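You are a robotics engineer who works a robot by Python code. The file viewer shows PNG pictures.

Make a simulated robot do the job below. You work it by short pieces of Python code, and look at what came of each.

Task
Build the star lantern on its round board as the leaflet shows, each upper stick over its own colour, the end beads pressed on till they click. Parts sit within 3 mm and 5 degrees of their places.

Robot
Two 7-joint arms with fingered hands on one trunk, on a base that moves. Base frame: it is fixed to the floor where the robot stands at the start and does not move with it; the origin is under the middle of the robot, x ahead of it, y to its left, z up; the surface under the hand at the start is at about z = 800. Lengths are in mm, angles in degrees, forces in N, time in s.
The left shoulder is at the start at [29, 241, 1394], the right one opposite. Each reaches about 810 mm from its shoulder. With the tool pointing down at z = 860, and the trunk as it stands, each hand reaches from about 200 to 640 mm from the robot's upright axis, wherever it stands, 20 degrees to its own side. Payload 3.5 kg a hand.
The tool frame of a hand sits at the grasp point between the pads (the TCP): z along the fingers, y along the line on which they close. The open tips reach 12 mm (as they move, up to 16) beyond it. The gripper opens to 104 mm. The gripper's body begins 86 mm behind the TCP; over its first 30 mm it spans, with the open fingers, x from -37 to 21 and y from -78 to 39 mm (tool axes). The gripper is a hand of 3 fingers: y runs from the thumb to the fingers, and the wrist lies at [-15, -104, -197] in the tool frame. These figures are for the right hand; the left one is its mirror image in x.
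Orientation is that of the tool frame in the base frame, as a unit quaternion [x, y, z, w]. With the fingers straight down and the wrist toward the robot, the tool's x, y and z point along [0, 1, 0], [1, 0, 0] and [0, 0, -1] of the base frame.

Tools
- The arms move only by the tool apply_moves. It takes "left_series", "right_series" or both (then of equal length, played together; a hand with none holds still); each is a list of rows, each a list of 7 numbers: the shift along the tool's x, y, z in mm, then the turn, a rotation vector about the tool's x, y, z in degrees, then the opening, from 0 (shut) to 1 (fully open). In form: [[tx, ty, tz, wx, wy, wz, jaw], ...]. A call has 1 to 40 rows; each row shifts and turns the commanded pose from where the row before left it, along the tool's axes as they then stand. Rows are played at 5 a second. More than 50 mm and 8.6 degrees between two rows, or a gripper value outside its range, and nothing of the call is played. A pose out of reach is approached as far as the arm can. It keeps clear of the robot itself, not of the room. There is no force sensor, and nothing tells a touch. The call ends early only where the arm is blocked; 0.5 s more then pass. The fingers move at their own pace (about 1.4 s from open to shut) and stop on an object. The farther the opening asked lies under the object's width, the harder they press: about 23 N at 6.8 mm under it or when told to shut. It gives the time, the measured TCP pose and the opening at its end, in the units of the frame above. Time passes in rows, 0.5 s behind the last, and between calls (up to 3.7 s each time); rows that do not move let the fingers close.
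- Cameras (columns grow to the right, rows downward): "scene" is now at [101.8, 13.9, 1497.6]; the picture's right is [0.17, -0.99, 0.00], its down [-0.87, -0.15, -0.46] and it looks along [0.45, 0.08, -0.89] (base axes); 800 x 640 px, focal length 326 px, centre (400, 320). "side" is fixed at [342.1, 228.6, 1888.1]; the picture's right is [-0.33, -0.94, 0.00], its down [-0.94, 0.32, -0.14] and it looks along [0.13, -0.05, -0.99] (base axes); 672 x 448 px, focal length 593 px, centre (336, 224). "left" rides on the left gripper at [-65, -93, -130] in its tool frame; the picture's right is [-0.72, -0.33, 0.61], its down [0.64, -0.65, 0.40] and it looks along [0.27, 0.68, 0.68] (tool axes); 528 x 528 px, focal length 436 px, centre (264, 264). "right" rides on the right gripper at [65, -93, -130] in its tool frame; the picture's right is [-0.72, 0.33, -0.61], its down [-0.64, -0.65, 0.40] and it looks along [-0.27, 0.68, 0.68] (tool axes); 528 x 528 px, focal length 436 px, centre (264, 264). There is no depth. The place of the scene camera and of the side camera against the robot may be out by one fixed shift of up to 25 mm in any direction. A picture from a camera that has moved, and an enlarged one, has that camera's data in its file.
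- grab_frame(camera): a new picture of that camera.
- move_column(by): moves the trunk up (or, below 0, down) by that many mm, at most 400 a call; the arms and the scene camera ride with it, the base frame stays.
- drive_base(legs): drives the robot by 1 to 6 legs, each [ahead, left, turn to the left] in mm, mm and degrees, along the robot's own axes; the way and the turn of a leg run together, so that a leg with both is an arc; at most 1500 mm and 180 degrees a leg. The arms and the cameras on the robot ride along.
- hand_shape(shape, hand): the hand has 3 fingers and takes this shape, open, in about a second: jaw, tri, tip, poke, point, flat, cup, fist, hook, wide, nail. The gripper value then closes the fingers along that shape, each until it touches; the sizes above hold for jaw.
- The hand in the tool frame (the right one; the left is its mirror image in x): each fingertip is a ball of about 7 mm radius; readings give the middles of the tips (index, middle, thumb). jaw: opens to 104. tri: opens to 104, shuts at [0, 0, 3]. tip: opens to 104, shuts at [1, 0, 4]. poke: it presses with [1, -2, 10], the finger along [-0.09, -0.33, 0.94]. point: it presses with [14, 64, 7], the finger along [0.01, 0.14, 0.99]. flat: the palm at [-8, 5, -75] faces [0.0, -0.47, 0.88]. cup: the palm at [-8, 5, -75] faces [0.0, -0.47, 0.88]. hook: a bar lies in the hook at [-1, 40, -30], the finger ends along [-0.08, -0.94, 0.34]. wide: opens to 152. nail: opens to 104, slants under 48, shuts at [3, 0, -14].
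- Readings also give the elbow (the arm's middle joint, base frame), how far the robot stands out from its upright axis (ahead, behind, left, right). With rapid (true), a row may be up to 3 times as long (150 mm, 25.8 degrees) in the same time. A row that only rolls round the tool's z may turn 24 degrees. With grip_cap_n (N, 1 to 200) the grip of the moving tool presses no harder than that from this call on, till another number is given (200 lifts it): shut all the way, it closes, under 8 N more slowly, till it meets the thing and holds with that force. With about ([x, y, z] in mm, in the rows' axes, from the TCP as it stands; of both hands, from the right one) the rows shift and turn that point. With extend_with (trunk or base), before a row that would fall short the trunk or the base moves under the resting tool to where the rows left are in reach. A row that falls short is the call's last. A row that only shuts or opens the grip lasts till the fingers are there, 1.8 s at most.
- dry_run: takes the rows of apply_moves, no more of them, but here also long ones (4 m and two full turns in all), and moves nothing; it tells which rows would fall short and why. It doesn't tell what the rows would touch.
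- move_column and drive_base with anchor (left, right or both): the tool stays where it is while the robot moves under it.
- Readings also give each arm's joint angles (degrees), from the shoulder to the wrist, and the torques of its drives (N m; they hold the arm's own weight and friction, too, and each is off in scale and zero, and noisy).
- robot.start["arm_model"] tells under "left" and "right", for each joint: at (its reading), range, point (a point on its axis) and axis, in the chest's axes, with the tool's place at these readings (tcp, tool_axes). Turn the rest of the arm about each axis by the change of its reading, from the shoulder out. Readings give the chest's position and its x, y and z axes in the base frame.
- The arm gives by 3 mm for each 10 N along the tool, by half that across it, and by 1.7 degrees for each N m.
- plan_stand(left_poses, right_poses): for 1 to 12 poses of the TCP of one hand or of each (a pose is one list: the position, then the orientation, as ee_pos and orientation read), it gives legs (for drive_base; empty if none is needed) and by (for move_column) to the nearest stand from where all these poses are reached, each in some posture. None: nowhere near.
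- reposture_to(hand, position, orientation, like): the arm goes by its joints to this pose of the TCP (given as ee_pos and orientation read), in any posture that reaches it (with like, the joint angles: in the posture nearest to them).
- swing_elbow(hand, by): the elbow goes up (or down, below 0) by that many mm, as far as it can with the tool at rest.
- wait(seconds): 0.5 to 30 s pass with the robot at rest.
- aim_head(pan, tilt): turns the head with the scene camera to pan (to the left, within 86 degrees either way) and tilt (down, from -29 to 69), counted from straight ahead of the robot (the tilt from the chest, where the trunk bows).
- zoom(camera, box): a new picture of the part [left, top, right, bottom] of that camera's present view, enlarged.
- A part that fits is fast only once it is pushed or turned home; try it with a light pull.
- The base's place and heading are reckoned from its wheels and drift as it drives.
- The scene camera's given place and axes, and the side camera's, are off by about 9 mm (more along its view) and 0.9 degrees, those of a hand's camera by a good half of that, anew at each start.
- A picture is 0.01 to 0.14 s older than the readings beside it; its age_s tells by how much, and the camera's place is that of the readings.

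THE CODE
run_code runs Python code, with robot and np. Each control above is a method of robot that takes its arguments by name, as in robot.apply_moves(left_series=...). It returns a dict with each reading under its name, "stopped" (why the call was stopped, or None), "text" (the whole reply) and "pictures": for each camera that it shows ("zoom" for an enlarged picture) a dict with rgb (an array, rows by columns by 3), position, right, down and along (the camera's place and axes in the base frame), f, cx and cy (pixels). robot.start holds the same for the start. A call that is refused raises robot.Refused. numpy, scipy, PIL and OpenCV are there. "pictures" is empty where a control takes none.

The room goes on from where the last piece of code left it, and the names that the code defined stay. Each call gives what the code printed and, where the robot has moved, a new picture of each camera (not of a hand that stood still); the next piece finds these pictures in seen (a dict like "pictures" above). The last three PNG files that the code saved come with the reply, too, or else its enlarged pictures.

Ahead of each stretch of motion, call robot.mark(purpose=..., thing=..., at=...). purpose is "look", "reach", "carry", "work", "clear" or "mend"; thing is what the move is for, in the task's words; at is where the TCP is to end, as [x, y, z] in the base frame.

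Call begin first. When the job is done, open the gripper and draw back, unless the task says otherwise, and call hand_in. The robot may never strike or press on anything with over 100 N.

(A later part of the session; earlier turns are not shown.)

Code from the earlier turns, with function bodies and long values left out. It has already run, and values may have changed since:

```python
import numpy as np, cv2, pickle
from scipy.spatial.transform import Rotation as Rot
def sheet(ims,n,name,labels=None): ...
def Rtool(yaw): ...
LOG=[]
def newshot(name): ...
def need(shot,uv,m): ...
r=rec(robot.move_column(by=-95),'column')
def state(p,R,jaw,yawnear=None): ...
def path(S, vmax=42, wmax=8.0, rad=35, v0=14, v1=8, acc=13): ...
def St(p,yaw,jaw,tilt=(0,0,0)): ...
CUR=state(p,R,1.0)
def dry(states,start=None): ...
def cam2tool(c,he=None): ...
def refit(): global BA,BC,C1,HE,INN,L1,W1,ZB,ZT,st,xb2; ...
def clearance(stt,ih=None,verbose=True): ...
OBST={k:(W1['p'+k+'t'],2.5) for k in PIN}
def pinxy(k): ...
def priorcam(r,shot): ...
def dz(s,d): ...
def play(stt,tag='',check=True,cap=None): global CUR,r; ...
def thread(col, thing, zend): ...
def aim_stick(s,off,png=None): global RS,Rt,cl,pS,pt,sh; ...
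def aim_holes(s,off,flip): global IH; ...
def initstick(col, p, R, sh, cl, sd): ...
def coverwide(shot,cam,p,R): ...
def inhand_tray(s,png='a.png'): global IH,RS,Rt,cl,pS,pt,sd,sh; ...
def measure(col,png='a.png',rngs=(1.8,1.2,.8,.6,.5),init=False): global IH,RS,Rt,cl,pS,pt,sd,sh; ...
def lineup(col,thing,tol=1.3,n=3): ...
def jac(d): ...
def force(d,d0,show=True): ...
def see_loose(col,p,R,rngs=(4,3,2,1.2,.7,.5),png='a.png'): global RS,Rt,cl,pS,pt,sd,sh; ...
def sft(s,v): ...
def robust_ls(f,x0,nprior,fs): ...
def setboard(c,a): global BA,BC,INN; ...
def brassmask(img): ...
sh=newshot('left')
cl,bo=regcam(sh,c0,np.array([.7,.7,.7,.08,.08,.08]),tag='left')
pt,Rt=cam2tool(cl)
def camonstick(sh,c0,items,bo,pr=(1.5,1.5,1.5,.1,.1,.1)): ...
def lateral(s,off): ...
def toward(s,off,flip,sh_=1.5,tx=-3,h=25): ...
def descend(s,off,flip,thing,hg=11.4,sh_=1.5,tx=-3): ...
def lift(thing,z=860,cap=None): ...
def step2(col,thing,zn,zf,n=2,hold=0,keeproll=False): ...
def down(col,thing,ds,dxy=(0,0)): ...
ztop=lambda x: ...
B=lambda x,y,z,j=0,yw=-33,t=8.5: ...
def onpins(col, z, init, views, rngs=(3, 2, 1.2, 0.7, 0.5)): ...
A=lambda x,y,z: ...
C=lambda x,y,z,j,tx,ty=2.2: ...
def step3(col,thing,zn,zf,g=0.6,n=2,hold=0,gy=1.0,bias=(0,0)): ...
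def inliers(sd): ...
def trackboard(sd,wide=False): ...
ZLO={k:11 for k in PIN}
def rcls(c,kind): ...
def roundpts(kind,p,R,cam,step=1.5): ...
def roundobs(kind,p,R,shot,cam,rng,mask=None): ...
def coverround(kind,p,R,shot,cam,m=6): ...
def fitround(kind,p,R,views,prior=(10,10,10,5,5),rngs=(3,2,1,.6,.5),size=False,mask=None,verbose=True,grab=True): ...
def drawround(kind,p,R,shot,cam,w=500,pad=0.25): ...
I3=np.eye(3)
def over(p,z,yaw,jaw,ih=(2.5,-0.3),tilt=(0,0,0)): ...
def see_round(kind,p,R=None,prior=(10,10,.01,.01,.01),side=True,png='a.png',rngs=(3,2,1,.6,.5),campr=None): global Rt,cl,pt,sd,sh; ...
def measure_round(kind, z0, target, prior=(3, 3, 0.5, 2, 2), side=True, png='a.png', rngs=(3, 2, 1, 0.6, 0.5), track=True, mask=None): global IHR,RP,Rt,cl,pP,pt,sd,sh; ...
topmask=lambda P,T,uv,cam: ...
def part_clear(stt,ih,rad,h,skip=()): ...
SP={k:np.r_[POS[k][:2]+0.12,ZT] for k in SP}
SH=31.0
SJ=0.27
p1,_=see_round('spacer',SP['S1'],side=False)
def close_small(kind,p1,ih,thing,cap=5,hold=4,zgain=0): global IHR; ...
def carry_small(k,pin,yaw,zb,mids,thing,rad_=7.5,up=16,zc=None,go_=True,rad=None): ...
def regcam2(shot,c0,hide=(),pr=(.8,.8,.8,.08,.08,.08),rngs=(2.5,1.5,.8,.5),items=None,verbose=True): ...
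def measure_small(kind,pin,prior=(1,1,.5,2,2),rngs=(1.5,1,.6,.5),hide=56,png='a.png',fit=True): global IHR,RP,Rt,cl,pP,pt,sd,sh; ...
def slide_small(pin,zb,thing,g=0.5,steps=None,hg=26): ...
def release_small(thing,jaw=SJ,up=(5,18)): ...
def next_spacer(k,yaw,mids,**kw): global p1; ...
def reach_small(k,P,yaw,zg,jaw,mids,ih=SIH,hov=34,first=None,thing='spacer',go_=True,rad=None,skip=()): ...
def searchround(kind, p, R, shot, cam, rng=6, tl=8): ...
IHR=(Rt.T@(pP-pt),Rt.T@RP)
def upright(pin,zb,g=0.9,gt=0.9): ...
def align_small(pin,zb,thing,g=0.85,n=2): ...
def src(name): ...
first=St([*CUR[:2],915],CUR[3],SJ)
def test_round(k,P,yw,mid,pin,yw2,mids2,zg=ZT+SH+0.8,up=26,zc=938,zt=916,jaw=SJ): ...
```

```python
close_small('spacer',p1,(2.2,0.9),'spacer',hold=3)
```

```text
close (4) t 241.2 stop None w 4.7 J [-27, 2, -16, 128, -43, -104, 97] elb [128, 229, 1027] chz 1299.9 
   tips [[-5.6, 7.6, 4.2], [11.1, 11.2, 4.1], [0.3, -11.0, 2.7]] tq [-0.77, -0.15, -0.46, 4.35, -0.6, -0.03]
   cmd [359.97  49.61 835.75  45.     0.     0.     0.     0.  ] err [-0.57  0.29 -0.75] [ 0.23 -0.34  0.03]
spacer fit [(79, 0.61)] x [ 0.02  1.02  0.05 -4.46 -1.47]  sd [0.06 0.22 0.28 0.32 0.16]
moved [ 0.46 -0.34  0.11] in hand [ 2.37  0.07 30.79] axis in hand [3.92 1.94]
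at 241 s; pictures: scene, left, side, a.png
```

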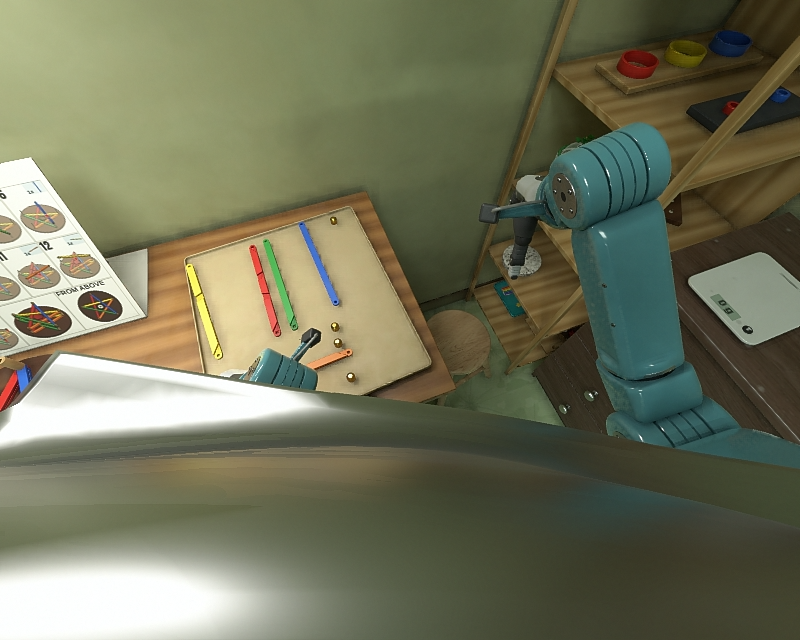

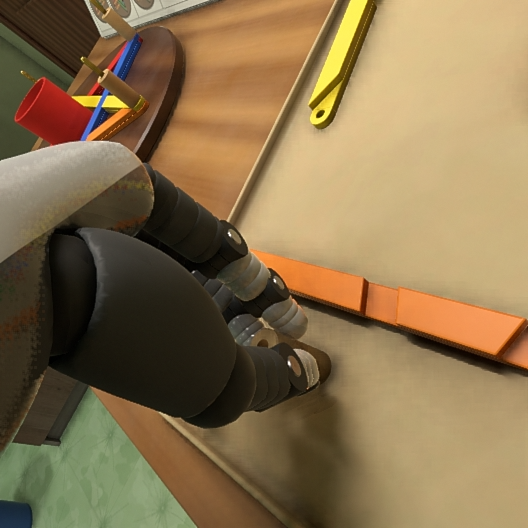

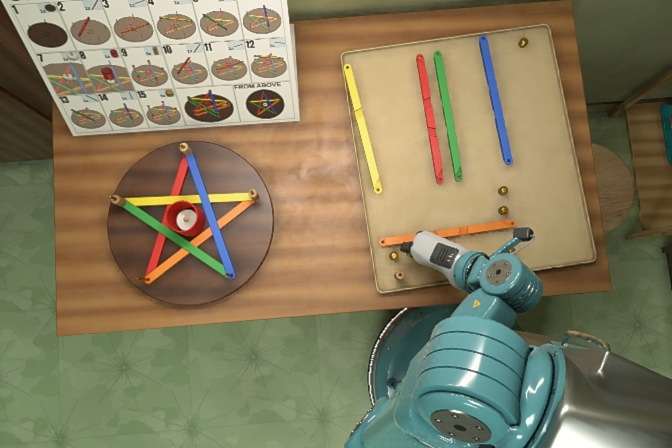

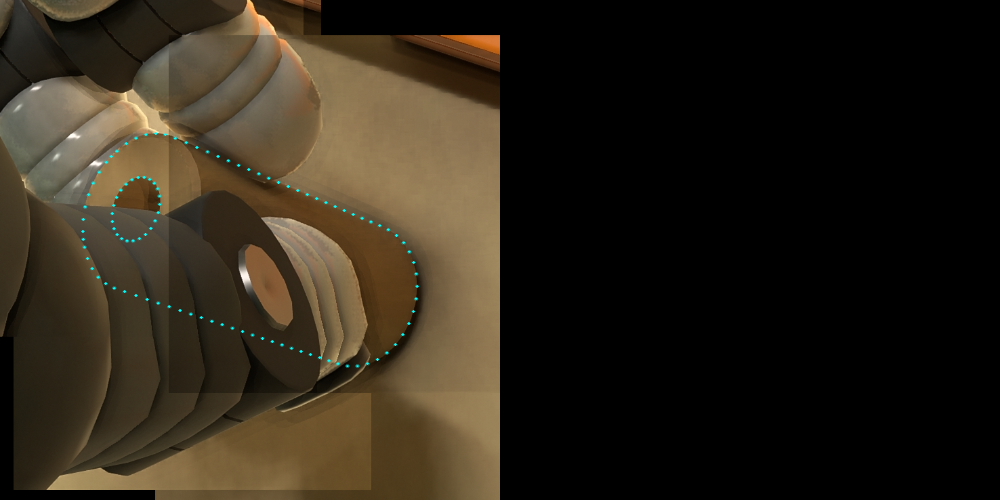

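```python
def carry_small(k,pin,yaw,zb,mids,thing,rad_=7.5,up=16,zc=None,go_=True,rad=None,gt=0.75):
    OBST.pop(k,None); R0=Rtool(yaw); ax=np.cross((R0@IHR[1])[:,2],[0,0,1.]); R1=Rot.from_rotvec(ax*gt).as_matrix()@R0
    tg=state(np.r_[pinxy(pin),ZB+zb]-R1@IHR[0],R1,0,yaw); zc=zc or tg[2]+11; ab=tg.copy(); ab[2]=zc
    S=[CUR,dz(CUR,up)]+[St([x,y,z or zc],yw,0,tuple(tg[4:7]*(i+1)/(len(mids)+1))) for i,(x,y,z,yw) in enumerate(mids)]+[ab,tg]
    stt=path(S,rad=rad or [12]+[80]*len(mids)+[10],v0=6,v1=4,acc=12); o=part_clear(stt,IHR[0],rad_,0); b=clearance(stt); tx=dry(stt); print(len(stt),tx.strip(),tg)
    if go_:
        assert 'every row' in tx and min(b.values())>4 and min(v for kk,v in o.items() if kk!=pin)>5
        robot.mark(purpose="carry",thing=thing,at=list(tg[:3])); play(stt,'carry'+k)
    return stt
carry_small('S4','BL',45,70.5,[(470,120,905,45),(500,300,938,45)],'spacer',up=26,zc=938)
measure_small('spacer','BL')
```

```text
part clear {'BL': 4}
clear {'BL': 22, 'S5': 37, 'D1': 34}
18 every row is in reach [484.81 523.68 915.98  44.96  -1.46   2.94  -0.04   0.  ]
carryS4 (18) t 245.2 stop None w 3.9 J [-47, 14, 74, 102, 29, -62, 34] elb [140, 356, 1110] chz 1300.0 
   tips [[-6.1, 6.9, 4.1], [12.4, 10.0, 4.0], [0.3, -11.0, 2.7]] tq [-5.6, 4.26, 5.36, 3.1, -0.33, 0.93]
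   cmd [484.81 523.68 915.98  44.96  -1.46   2.94  -0.04   0.  ] err [ 0.99  1.62 -2.08] [ 0.02 -0.11  0.07]
board still 69 45 [-0.65 -0.24]
reg2 [ 0.16  0.76 -0.08 -0.02 -0.05 -0.04] [(47, 0.4), (100, 0.55), (77, 0.31), (48, 0.37), (73, 0.58)] sd [0.3  0.29 0.19]
spacer fit [(61, 0.14)] x [-1.2   0.12 -0.   -0.57  1.55]  sd [0.07 0.33 0.39 0.33 0.16]
in hand [ 3.51 -1.15 30.81] tool-cmd [ 0.3   0.3  -2.08] | bottom err [-1.31  0.18] z 68.42 axis [1.08 1.74]
at 245 s; pictures: scene, left, side, a.png
```

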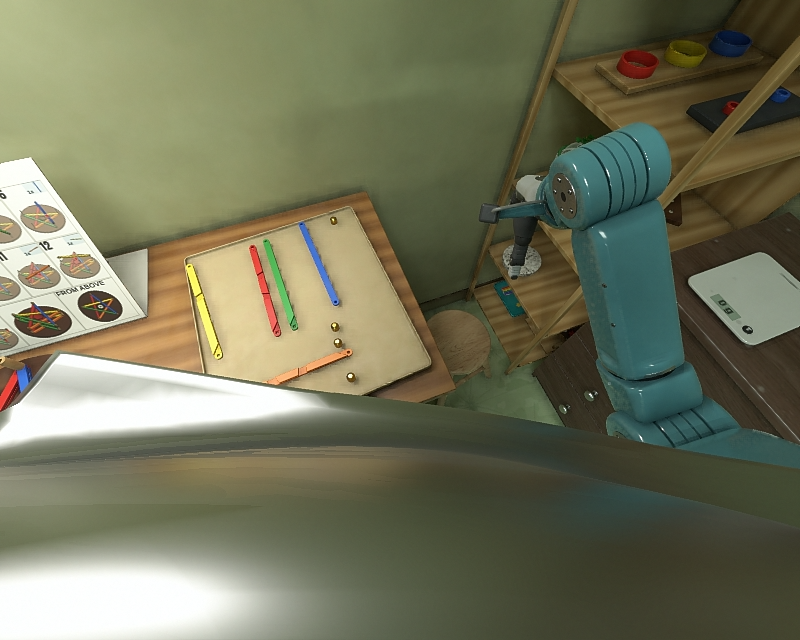

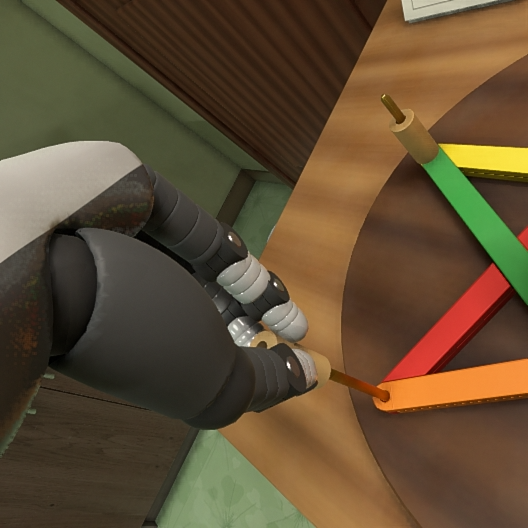

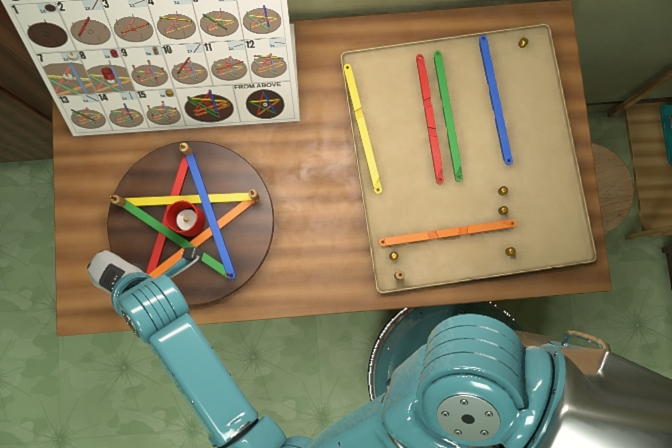

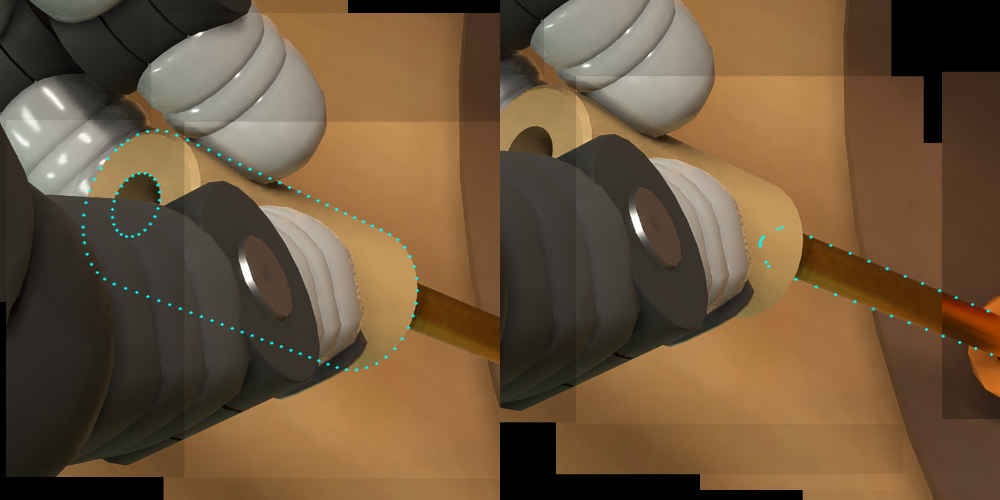

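```python
def thread_small(pin,thing,zb=52,g=0.85,z0=67,steps=(2,4.5,8,12)):
    t=upright(pin,z0,g); h=z0-zb; e=dz(t,-h); robot.mark(purpose="carry",thing=thing,at=list(e[:3]))
    play([t]+[dz(t,-d) for d in steps if d<h-1]+[e],'thread',check=False); force(LOG[-1],LOG[-2])
thread_small('BL','spacer')
measure_small('spacer','BL',hide=40)
```

```text
thread (6) t 246.7 stop None w 4.5 J [-44, 12, 72, 101, 24, -58, 35] elb [136, 344, 1101] chz 1300.0 
   tips [[-6.1, 6.9, 4.1], [10.8, 9.5, 4.8], [0.3, -11.0, 2.7]] tq [-5.59, 4.05, 5.18, 3.39, -0.34, 0.74]
   cmd [485.4  522.69 899.52  44.95  -3.25   3.36  -0.1    0.  ] err [ 0.2  -0.39 -2.52] [-0.21 -0.32  0.1 ]
force on hand [ 1.16  0.96 -0.99] sd [0.86 0.81 1.26] res [ 0.15  0.03 -0.17  0.13 -0.07 -0.04  0.02]
board still 69 59 [-0.37 -0.1 ]
reg2 [-0.73  0.21  0.44  0.02 -0.09 -0.01] [(39, 0.68), (106, 0.51), (81, 0.3), (56, 0.48), (76, 0.83)] sd [0.29 0.29 0.21]
spacer fit [(60, 0.16)] x [ 0.02 -0.06  0.08  0.01 -0.32]  sd [0.08 0.36 0.39 0.34 0.16]
in hand [ 3.39 -1.11 30.73] tool-cmd [-0.12  0.08 -2.31] | bottom err [-0.37 -0.19] z 51.84 axis [-0.46  0.04]
at 247 s; pictures: scene, left, side, a.png
```

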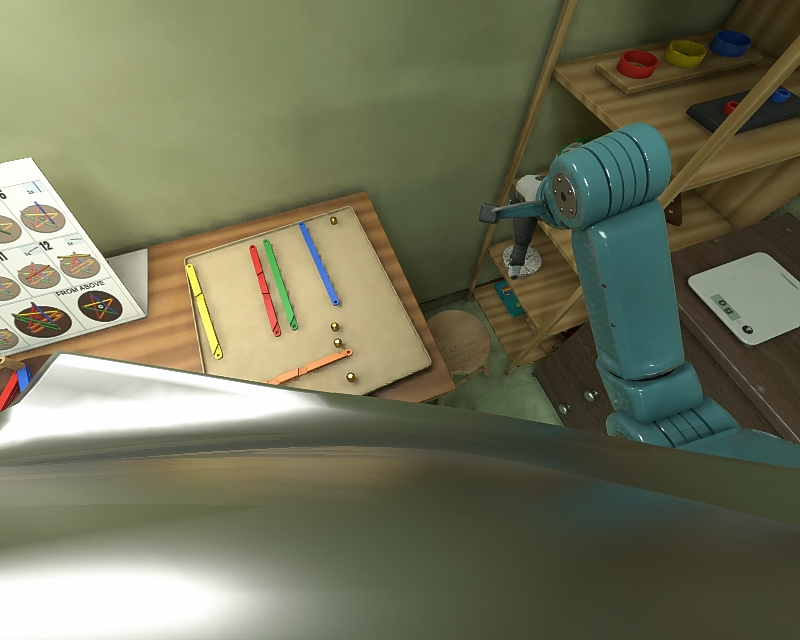

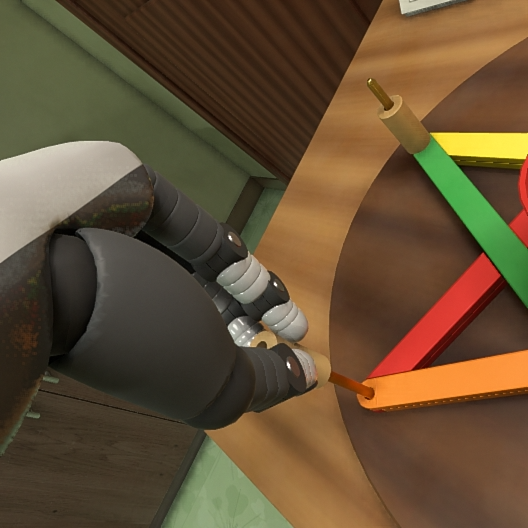

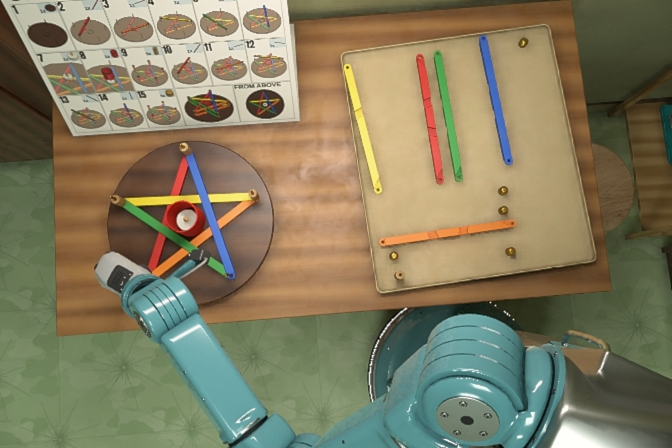

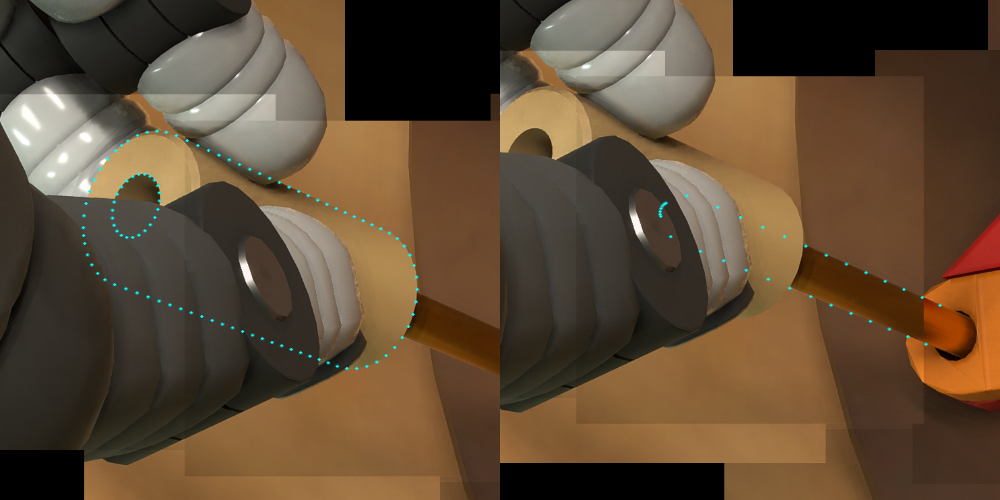

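```python
slide_small('BL',10.4,'spacer',g=0.7,hg=26)
measure_small('spacer','BL',hide=0)
```

```text
slide (8) t 248.6 stop None w 5.3 J [-41, 12, 69, 94, 21, -52, 34] elb [145, 337, 1086] chz 1300.0 
   tips [[-6.1, 6.9, 4.1], [10.8, 9.5, 4.8], [0.3, -11.0, 2.7]] tq [-5.08, 4.24, 4.7, 3.44, -0.27, 0.79]
   cmd [485.81 522.81 858.07  44.95  -3.25   3.36  -0.1    0.  ] err [-1.11  0.09 -1.37] [-0.21 -0.32  0.1 ]
force on hand [-0.81  0.05  1.06] sd [0.91 0.87 1.36] res [ 0.15  0.14 -0.15  0.09 -0.04 -0.01 -0.03]
board still 70 48 [-0.61 -0.24]
reg2 [ 0.48 -0.08  1.83 -0.01 -0.04  0.  ] [(25, 0.48), (107, 0.39), (70, 0.47), (49, 0.67), (92, 1.03)] sd [0.26 0.26 0.24]
spacer fit [(58, 0.33)] x [ 0.16 -0.19  0.28 -0.34 -0.09]  sd [0.09 0.38 0.42 0.36 0.19]
in hand [ 3.07 -1.17 30.43] tool-cmd [ 0.16  0.54 -3.5 ] | bottom err [0.48 0.1 ] z 9.5 axis [-0.52  0.37]
at 249 s; pictures: scene, left, side, a.png
```

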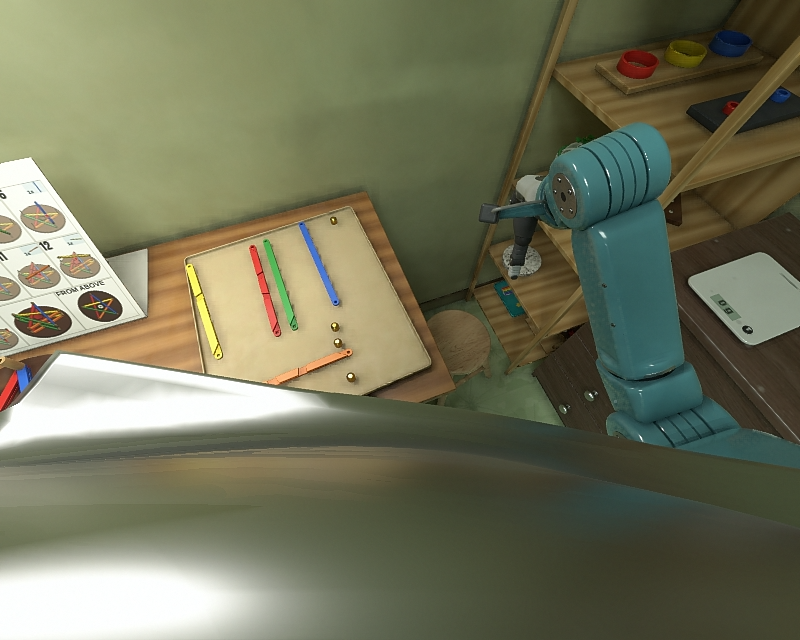

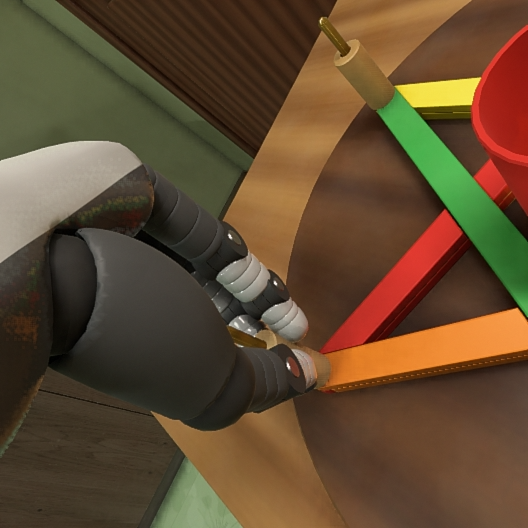

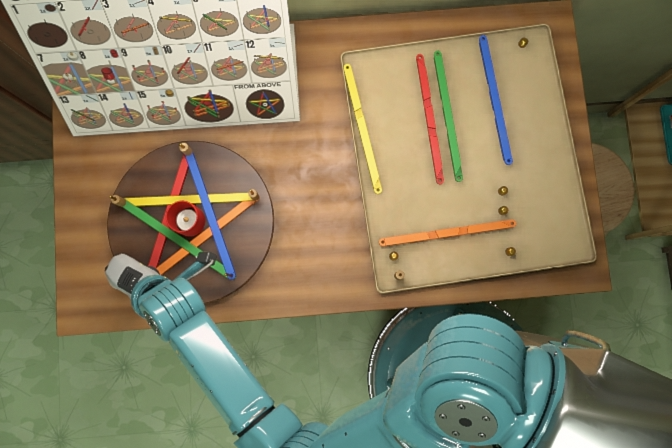

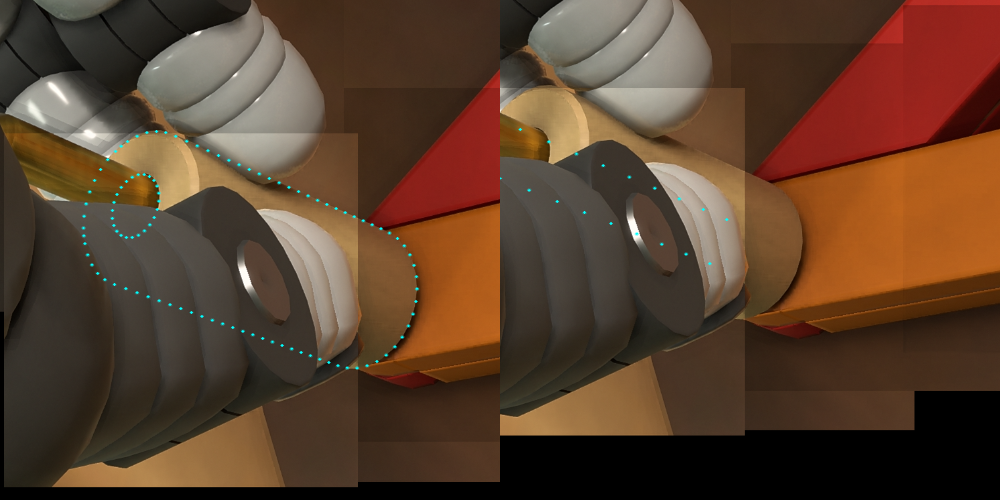

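```python
release_small('spacer'); ZLO['BL']=46
for mids in ([(490,300,915,45),(470,150,895,45)],[(500,300,915,45),(490,150,895,45)],[(520,300,915,45),(500,130,890,45)]):
    stt=reach_small('S5',SP['S5'],45,ZT+SH+0.8,SJ,mids,first=St([*CUR[:2],915],CUR[3],SJ),go_=False,hov=30)
    if 'every row' in dry(stt): next_spacer('S5',45,mids,hov=30); break
```

```text
let go (3) t 250.7 stop None w 27.5 J [-42, 12, 70, 97, 22, -55, 34] elb [141, 337, 1091] chz 1300.0 
   tips [[-6.5, 20.5, 3.9], [11.7, 20.9, 3.8], [0.1, -22.2, 3.0]] tq [-5.91, 4.91, 5.36, 3.18, -0.18, 0.7]
   cmd [485.81 522.81 876.07  44.95  -3.25   3.36  -0.1    0.27] err [ 0.19  0.29 -0.77] [-0.35 -0.38 -0.01]
{'D1': 20} 17 every row is in reach
{'D1': 20} 17 every row is in reach
toS5 (17) t 254.5 stop None w 27.5 J [-38, 6, -13, 132, -41, -98, 100] elb [108, 276, 1058] chz 1300.2 
   tips [[-6.5, 20.5, 3.9], [11.7, 20.9, 3.8], [0.1, -22.2, 3.0]] tq [-2.0, 0.14, -0.02, 4.34, -0.61, -0.01]
   cmd [340.62 105.64 835.75  45.     0.     0.     0.     0.27] err [ 0.18 -2.84 -3.65] [-0.04 -0.11 -0.08]
spacer fit [(95, 0.2)] x [ 0.05 -1.36 -0.    0.    0.  ]  sd [0.03 0.04 0.01 0.01 0.01]
[ 0.05 -1.36 -0.  ] [ 3.8   1.53 27.78] [ 0.7  -2.46 -4.01]
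at 255 s; pictures: scene, left, side, a.png
```

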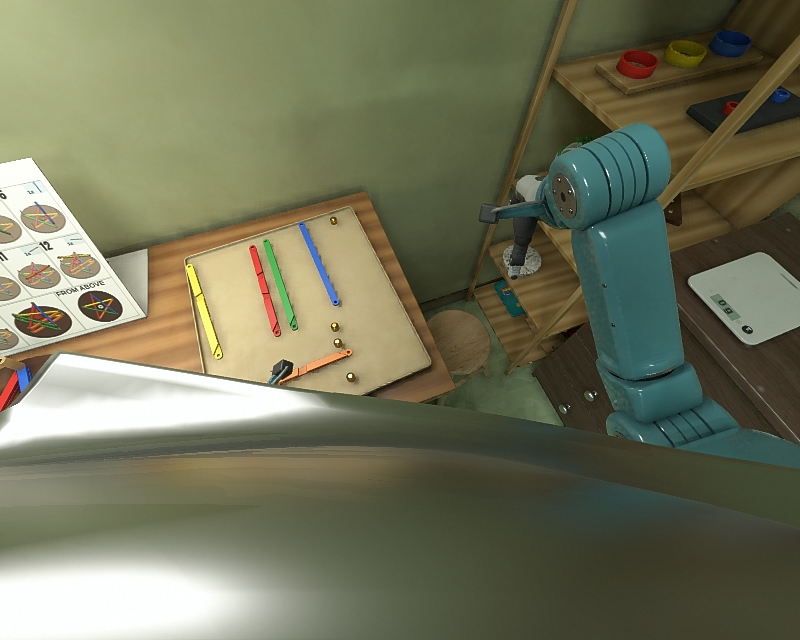

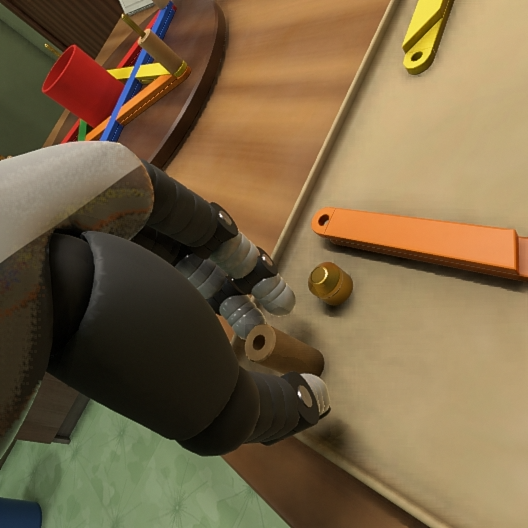

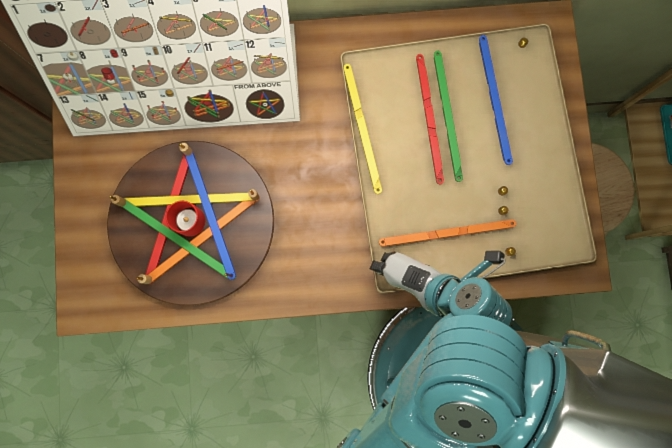

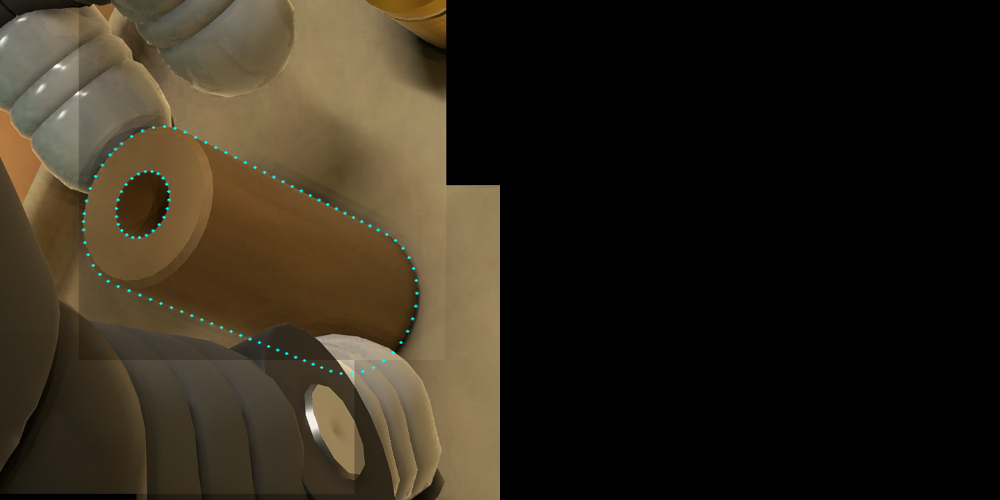

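```python
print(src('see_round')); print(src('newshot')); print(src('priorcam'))
g_=robot.grab_frame(camera='left'); print(g_['text'][:900])
```

```text
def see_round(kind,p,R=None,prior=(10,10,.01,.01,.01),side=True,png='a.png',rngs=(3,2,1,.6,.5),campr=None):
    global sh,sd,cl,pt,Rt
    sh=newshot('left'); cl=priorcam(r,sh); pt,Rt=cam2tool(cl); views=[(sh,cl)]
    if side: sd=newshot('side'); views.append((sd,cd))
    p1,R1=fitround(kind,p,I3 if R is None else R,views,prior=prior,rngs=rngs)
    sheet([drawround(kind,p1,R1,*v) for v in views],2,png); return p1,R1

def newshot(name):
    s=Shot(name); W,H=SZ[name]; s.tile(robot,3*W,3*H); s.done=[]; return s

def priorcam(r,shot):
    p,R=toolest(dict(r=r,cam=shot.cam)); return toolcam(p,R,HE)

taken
at 255 s; pictures: none, as the robot has not moved
```

```python
p1,_=see_round('spacer',p1,side=False,prior=(5,5,3,.01,.01)); print(p1-SP['S5'],Rt.T@(p1-pt),pt-CUR[:3])
```

```text
spacer fit [(97, 0.16)] x [ 0.05  0.23 -0.24 -0.    0.  ]  sd [0.06 0.27 0.29 0.01 0.01]
[ 0.1  -1.13 -0.24] [ 3.93  1.73 28.02] [ 0.7  -2.46 -4.01]
at 255 s; pictures: a.png
```

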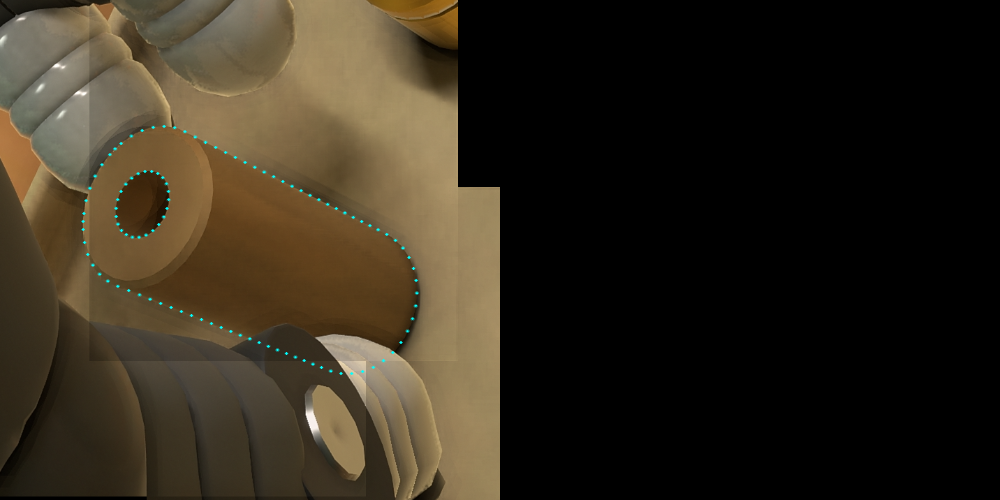

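```python
close_small('spacer',p1,(3.6,1.6),'spacer',hold=3)
```

```text
close (3) t 256.3 stop None w 5.5 J [-39, 6, -13, 133, -41, -98, 100] elb [108, 279, 1059] chz 1300.2 
   tips [[-6.5, 4.9, 2.7], [10.9, 10.5, 3.5], [-0.9, -10.1, 2.1]] tq [-2.43, 0.55, -0.05, 4.5, -0.63, -0.02]
   cmd [340.48 105.97 835.75  45.     0.     0.     0.     0.  ] err [-0.98 -1.57 -1.35] [ 0.    0.   -0.08]
spacer fit [(65, 1.42)] x [ 0.3   1.11 -0.01  2.91  2.24]  sd [0.06 0.24 0.28 0.4  0.2 ]
moved [-0.38  2.    0.03] in hand [ 4.54  3.34 30.36] axis in hand [-3.71 -0.5 ]
at 256 s; pictures: scene, left, side, a.png
```

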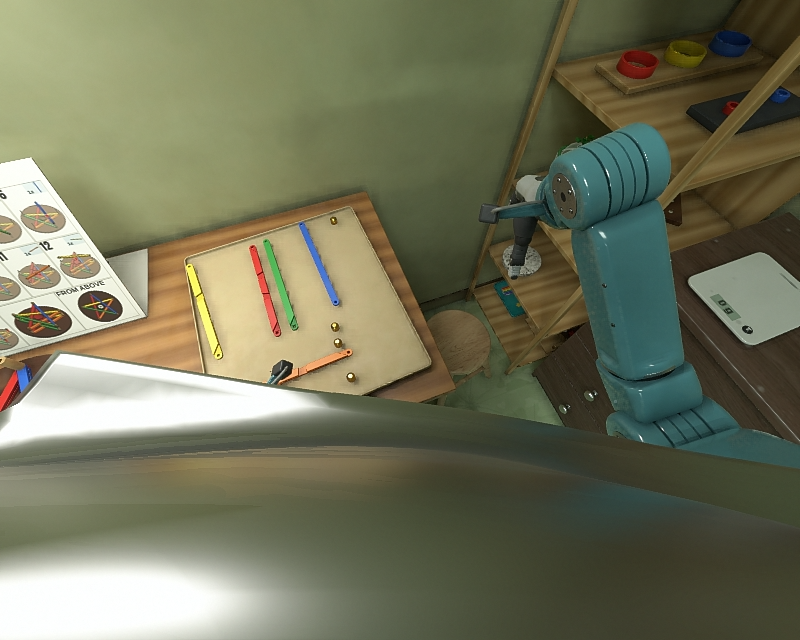

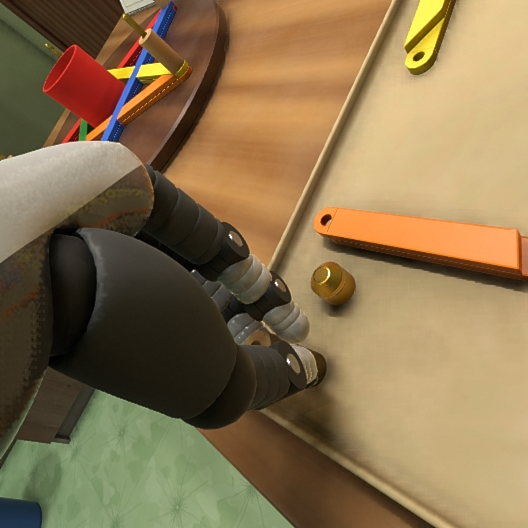

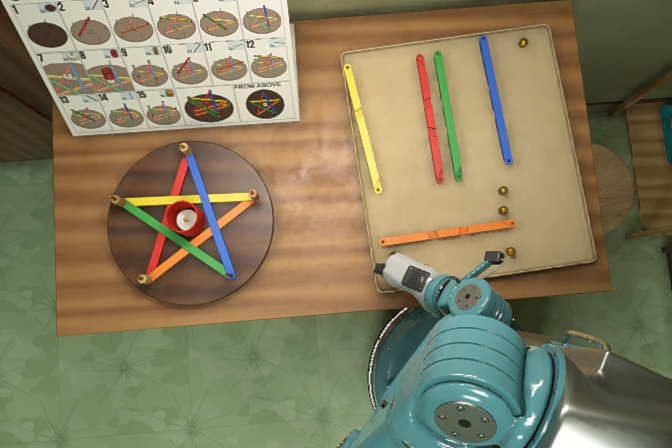

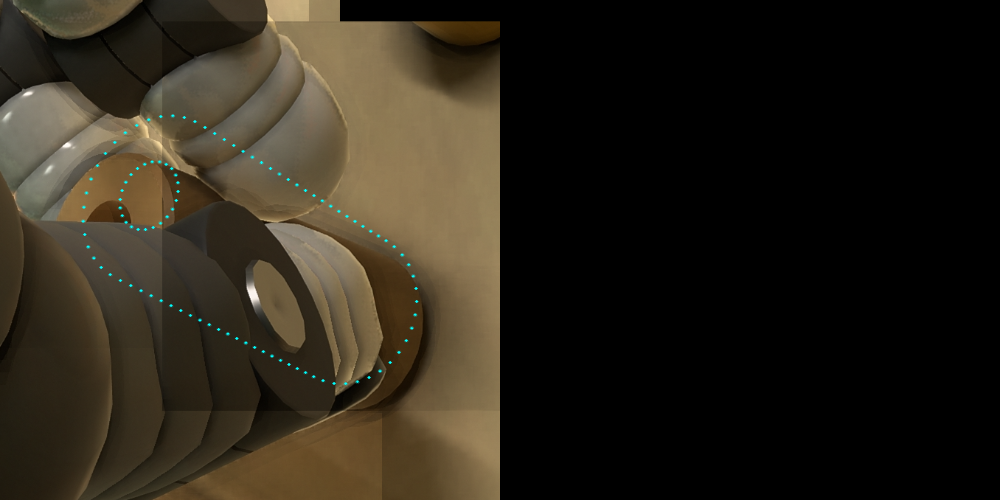

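```python
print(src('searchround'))
need(sh,cl.proj(p1+[0,0,15]),300)
pa,Ra=pt+Rt@np.array([4.3,0,30.3]),I3
try:
    out=searchround('spacer',pa,Ra,[(sh,cl)]); print(out)
except Exception as e: print(e)
```

```text
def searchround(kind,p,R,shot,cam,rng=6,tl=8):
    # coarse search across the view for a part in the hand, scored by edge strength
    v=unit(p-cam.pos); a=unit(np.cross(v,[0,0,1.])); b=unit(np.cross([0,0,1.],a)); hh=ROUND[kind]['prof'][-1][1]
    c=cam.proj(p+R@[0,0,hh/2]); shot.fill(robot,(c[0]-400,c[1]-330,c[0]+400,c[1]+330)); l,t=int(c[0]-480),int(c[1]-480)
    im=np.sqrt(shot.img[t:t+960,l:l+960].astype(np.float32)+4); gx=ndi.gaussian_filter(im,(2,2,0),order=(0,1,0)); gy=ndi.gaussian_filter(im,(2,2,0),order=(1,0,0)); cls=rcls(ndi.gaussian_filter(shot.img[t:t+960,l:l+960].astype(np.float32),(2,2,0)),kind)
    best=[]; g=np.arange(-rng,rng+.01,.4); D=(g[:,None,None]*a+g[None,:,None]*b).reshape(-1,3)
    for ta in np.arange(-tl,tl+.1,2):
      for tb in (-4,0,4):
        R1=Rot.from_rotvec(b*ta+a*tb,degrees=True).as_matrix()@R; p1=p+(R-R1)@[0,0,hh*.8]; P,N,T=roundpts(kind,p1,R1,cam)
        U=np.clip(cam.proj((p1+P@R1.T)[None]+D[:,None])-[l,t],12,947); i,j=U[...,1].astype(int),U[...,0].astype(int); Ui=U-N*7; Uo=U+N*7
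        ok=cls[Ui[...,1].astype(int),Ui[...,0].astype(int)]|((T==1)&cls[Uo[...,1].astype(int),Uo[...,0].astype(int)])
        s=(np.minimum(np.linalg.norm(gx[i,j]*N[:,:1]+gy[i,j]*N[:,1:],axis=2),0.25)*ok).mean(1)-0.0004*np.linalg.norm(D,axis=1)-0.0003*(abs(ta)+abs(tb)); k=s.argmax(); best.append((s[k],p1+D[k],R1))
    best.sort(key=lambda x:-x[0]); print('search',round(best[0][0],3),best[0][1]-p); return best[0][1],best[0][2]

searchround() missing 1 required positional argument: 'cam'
at 256 s; pictures: 4311_zoom.png
```

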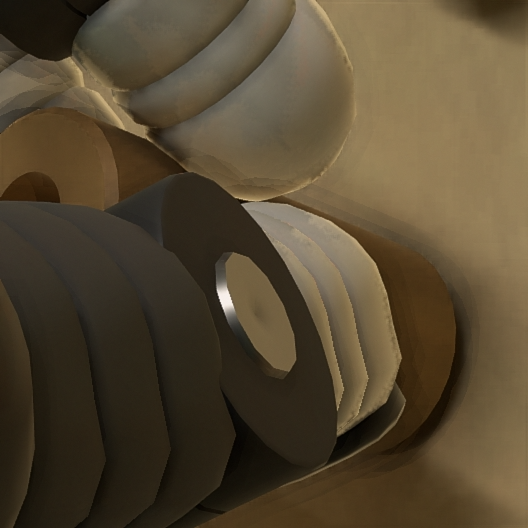

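```python
sh=newshot('left'); cl=priorcam(r,sh); pt,Rt=cam2tool(cl)
pa,Ra=searchround('spacer',pt+Rt@np.array([4.3,0,30.3]),I3,sh,cl,rng=4)
p2,R2=fitround('spacer',pa,Ra,[(sh,cl)],prior=(1.5,1.5,.3,3,3),rngs=(1.2,.8,.6,.5)); IHR=(Rt.T@(p2-pt),Rt.T@R2); print(IHR[0],np.degrees(IHR[1][:2,2]),p2-SP['S5'])
sheet([drawround('spacer',p2,R2,sh,cl)],2,'a.png')
```

```text
search 0.109 [0.45 1.59 0.09]
spacer fit [(72, 0.49)] x [-0.14 -0.75  0.02 -2.85  0.31]  sd [0.06 0.23 0.27 0.41 0.16]
[ 4.14  0.14 30.11] [5.64 4.31] [-2.25 -1.68  0.04]
at 256 s; pictures: a.png
```

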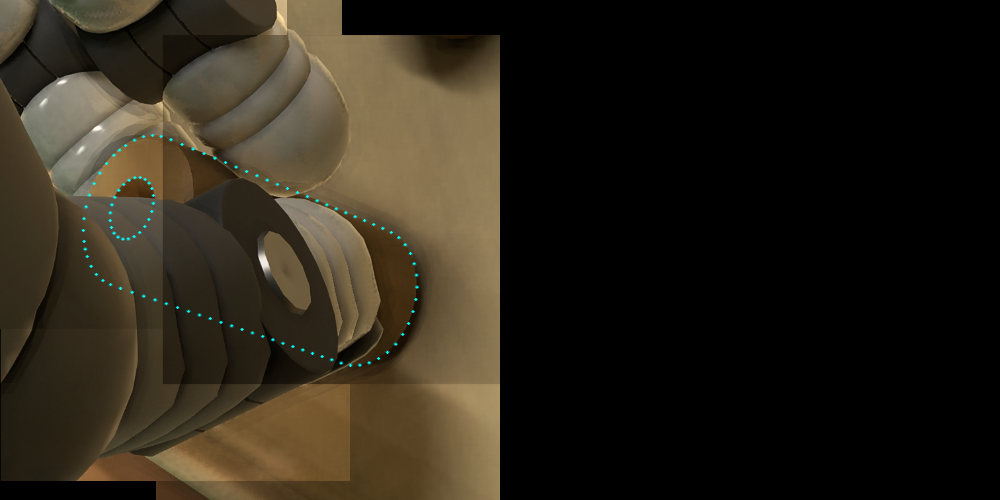

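```python
for mids in ([(480,190,905,45)],[(490,170,900,45)],[(470,120,900,45),(490,300,938,45)]):
    stt=carry_small('S5','BR',45,71,mids,'spacer',up=28,zc=936,gt=0.65,go_=False)
    if 'every row' in dry(stt): carry_small('S5','BR',45,71,mids,'spacer',up=28,zc=936,gt=0.65); measure_small('spacer','BR',prior=(1.5,1.5,.5,3,3)); break
```

```text
part clear {'BR': 5, 'D1': 20}
clear {'BR': 22, 'D1': 21}
13 every row is in reach [442.16 381.33 915.6   44.91  -2.8    3.67  -0.09   0.  ]
part clear {'BR': 5, 'D1': 20}
clear {'BR': 22, 'D1': 21}
13 every row is in reach [442.16 381.33 915.6   44.91  -2.8    3.67  -0.09   0.  ]
carryS5 (13) t 259.3 stop None w 3.2 J [-60, 9, 51, 132, 9, -70, 69] elb [88, 359, 1154] chz 1300.2 
   tips [[-6.5, 4.9, 2.7], [10.9, 10.5, 3.5], [-0.9, -9.1, 2.9]] tq [-5.21, 2.47, 4.25, 3.02, -0.67, 0.51]
   cmd [442.16 381.33 915.6   44.91  -2.8    3.67  -0.09   0.  ] err [-0.26  0.77 -1.2 ] [-0.11 -0.22 -0.04]
board still 76 71 [-0.18 -0.07]
reg2 [-0.21  0.94  1.51  0.04 -0.02  0.02] [(34, 0.39), (132, 0.41), (127, 0.64), (83, 0.51), (120, 0.27), (249, 0.53)] sd [0.28 0.28 0.25]
spacer fit [(61, 0.79)] x [-0.07 -0.45 -0.09  4.39 -1.88]  sd [0.07 0.39 0.4  0.44 0.17]
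in hand [ 4.4   1.12 30.25] tool-cmd [-0.78  2.16 -2.55] | bottom err [-0.15  3.03] z 68.35 axis [-2.43 -1.87]
at 259 s; pictures: scene, left, side, a.png
```

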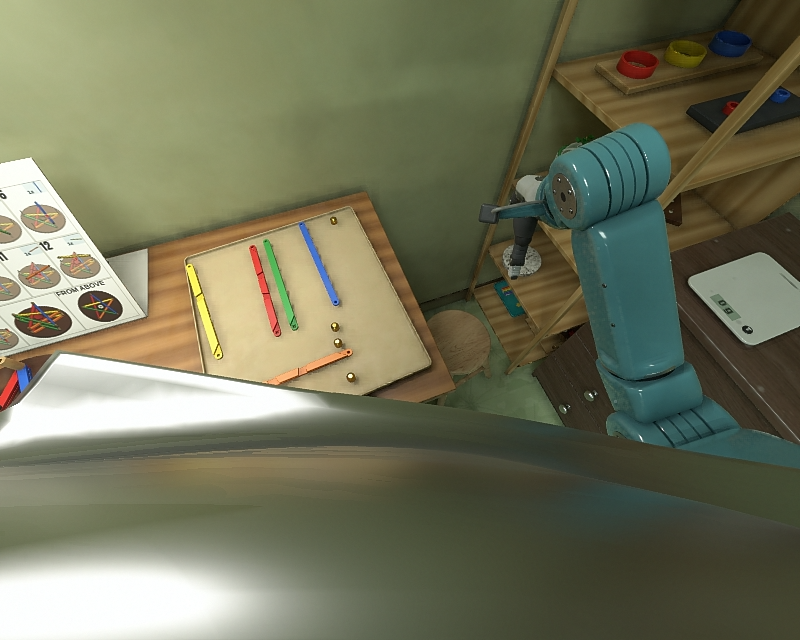

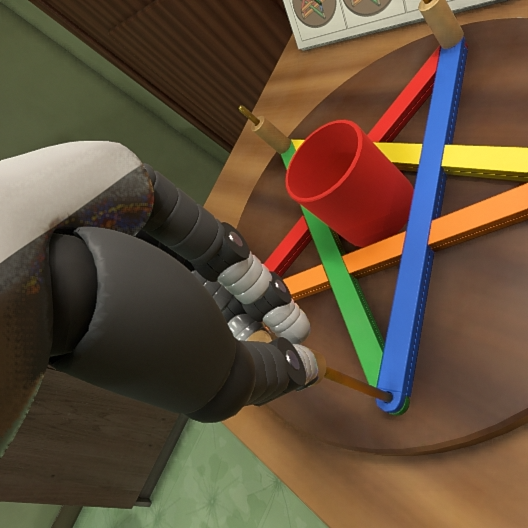

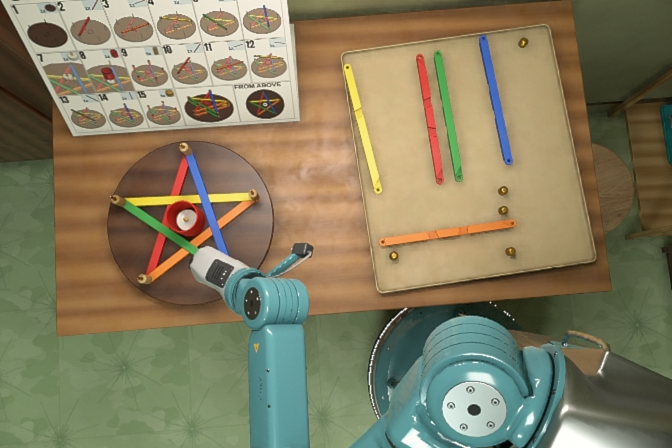

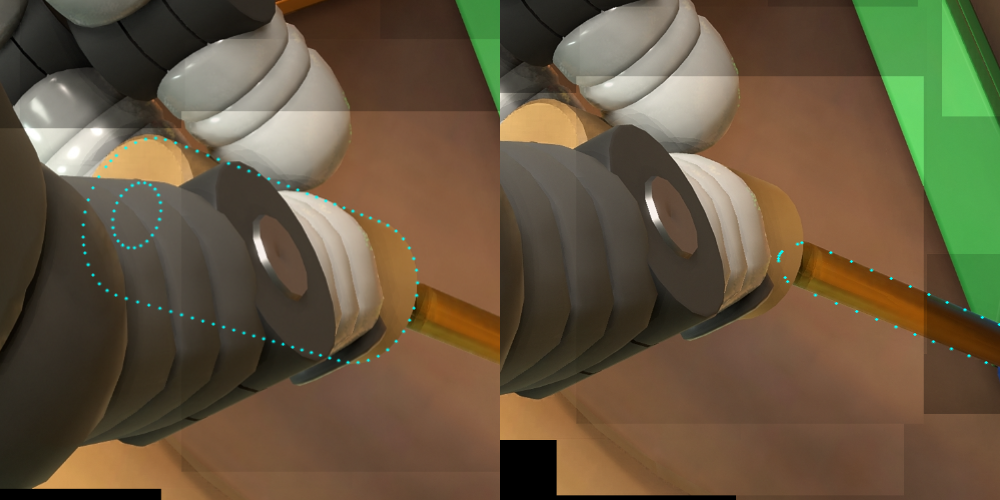

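```python
outs=[]
for tx_,ty_ in [(5.6,4.3),(4,2),(2,0),(6,2)]:
    R0=Rt@Rot.from_rotvec([ty_,-tx_,0],degrees=True).as_matrix()@np.diag([1,-1,-1.])
    pa,Ra=pt+Rt@np.array([4.3,0.8,30.2]),R0
    pa,Ra=searchround('spacer',pa,Ra,sh,cl,rng=2,tl=4)
    p2,R2=fitround('spacer',pa,Ra,[(sh,cl)],prior=(1.5,1.5,.3,3,3),rngs=(.7,.5,.4,.4)); print(Rt.T@(p2-pt),np.degrees((Rt.T@R2)[:2,2]),'world',p2[:2]-pinxy('BR'),np.degrees(R2[:2,2])); outs.append((p2,R2))
sheet([drawround('spacer',*o,sh,cl) for o in outs],2,'a.png')
```

```text
search 0.088 [ 0.06 -0.77  0.18]
spacer fit [(60, 0.62)] x [-0.04  0.02 -0.02 -0.44 -0.13]  sd [0.06 0.27 0.27 0.37 0.31]
[ 3.81  0.43 30.01] [9.4  5.84] world [-0.22  2.11] [-2.13  6.29]
search 0.096 [0. 0. 0.]
spacer fit [(56, 0.5)] x [-0.12 -0.32 -0.07 -2.27 -0.95]  sd [0.06 0.28 0.28 0.32 0.29]
[ 4.44  1.18 30.27] [ 3.05 -0.27] world [-0.14  3.1 ] [-1.96 -2.57]
search 0.094 [ 0.18  0.02 -0.02]
spacer fit [(48, 0.29)] x [ 0.12 -0.07 -0.04  0.08 -0.64]  sd [0.06 0.28 0.28 0.41 0.32]
[ 4.24  0.95 30.27] [5.34 2.09] world [-0.16  2.8 ] [-1.9   0.72]
search 0.101 [ 0.4  -0.06  0.  ]
spacer fit [(50, 0.3)] x [-0.1   0.   -0.03  0.09 -0.67]  sd [0.06 0.28 0.28 0.4  0.31]
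[ 4.25  0.94 30.25] [5.32 2.08] world [-0.17  2.8 ] [-1.89  0.7 ]
at 259 s; pictures: a.png
```

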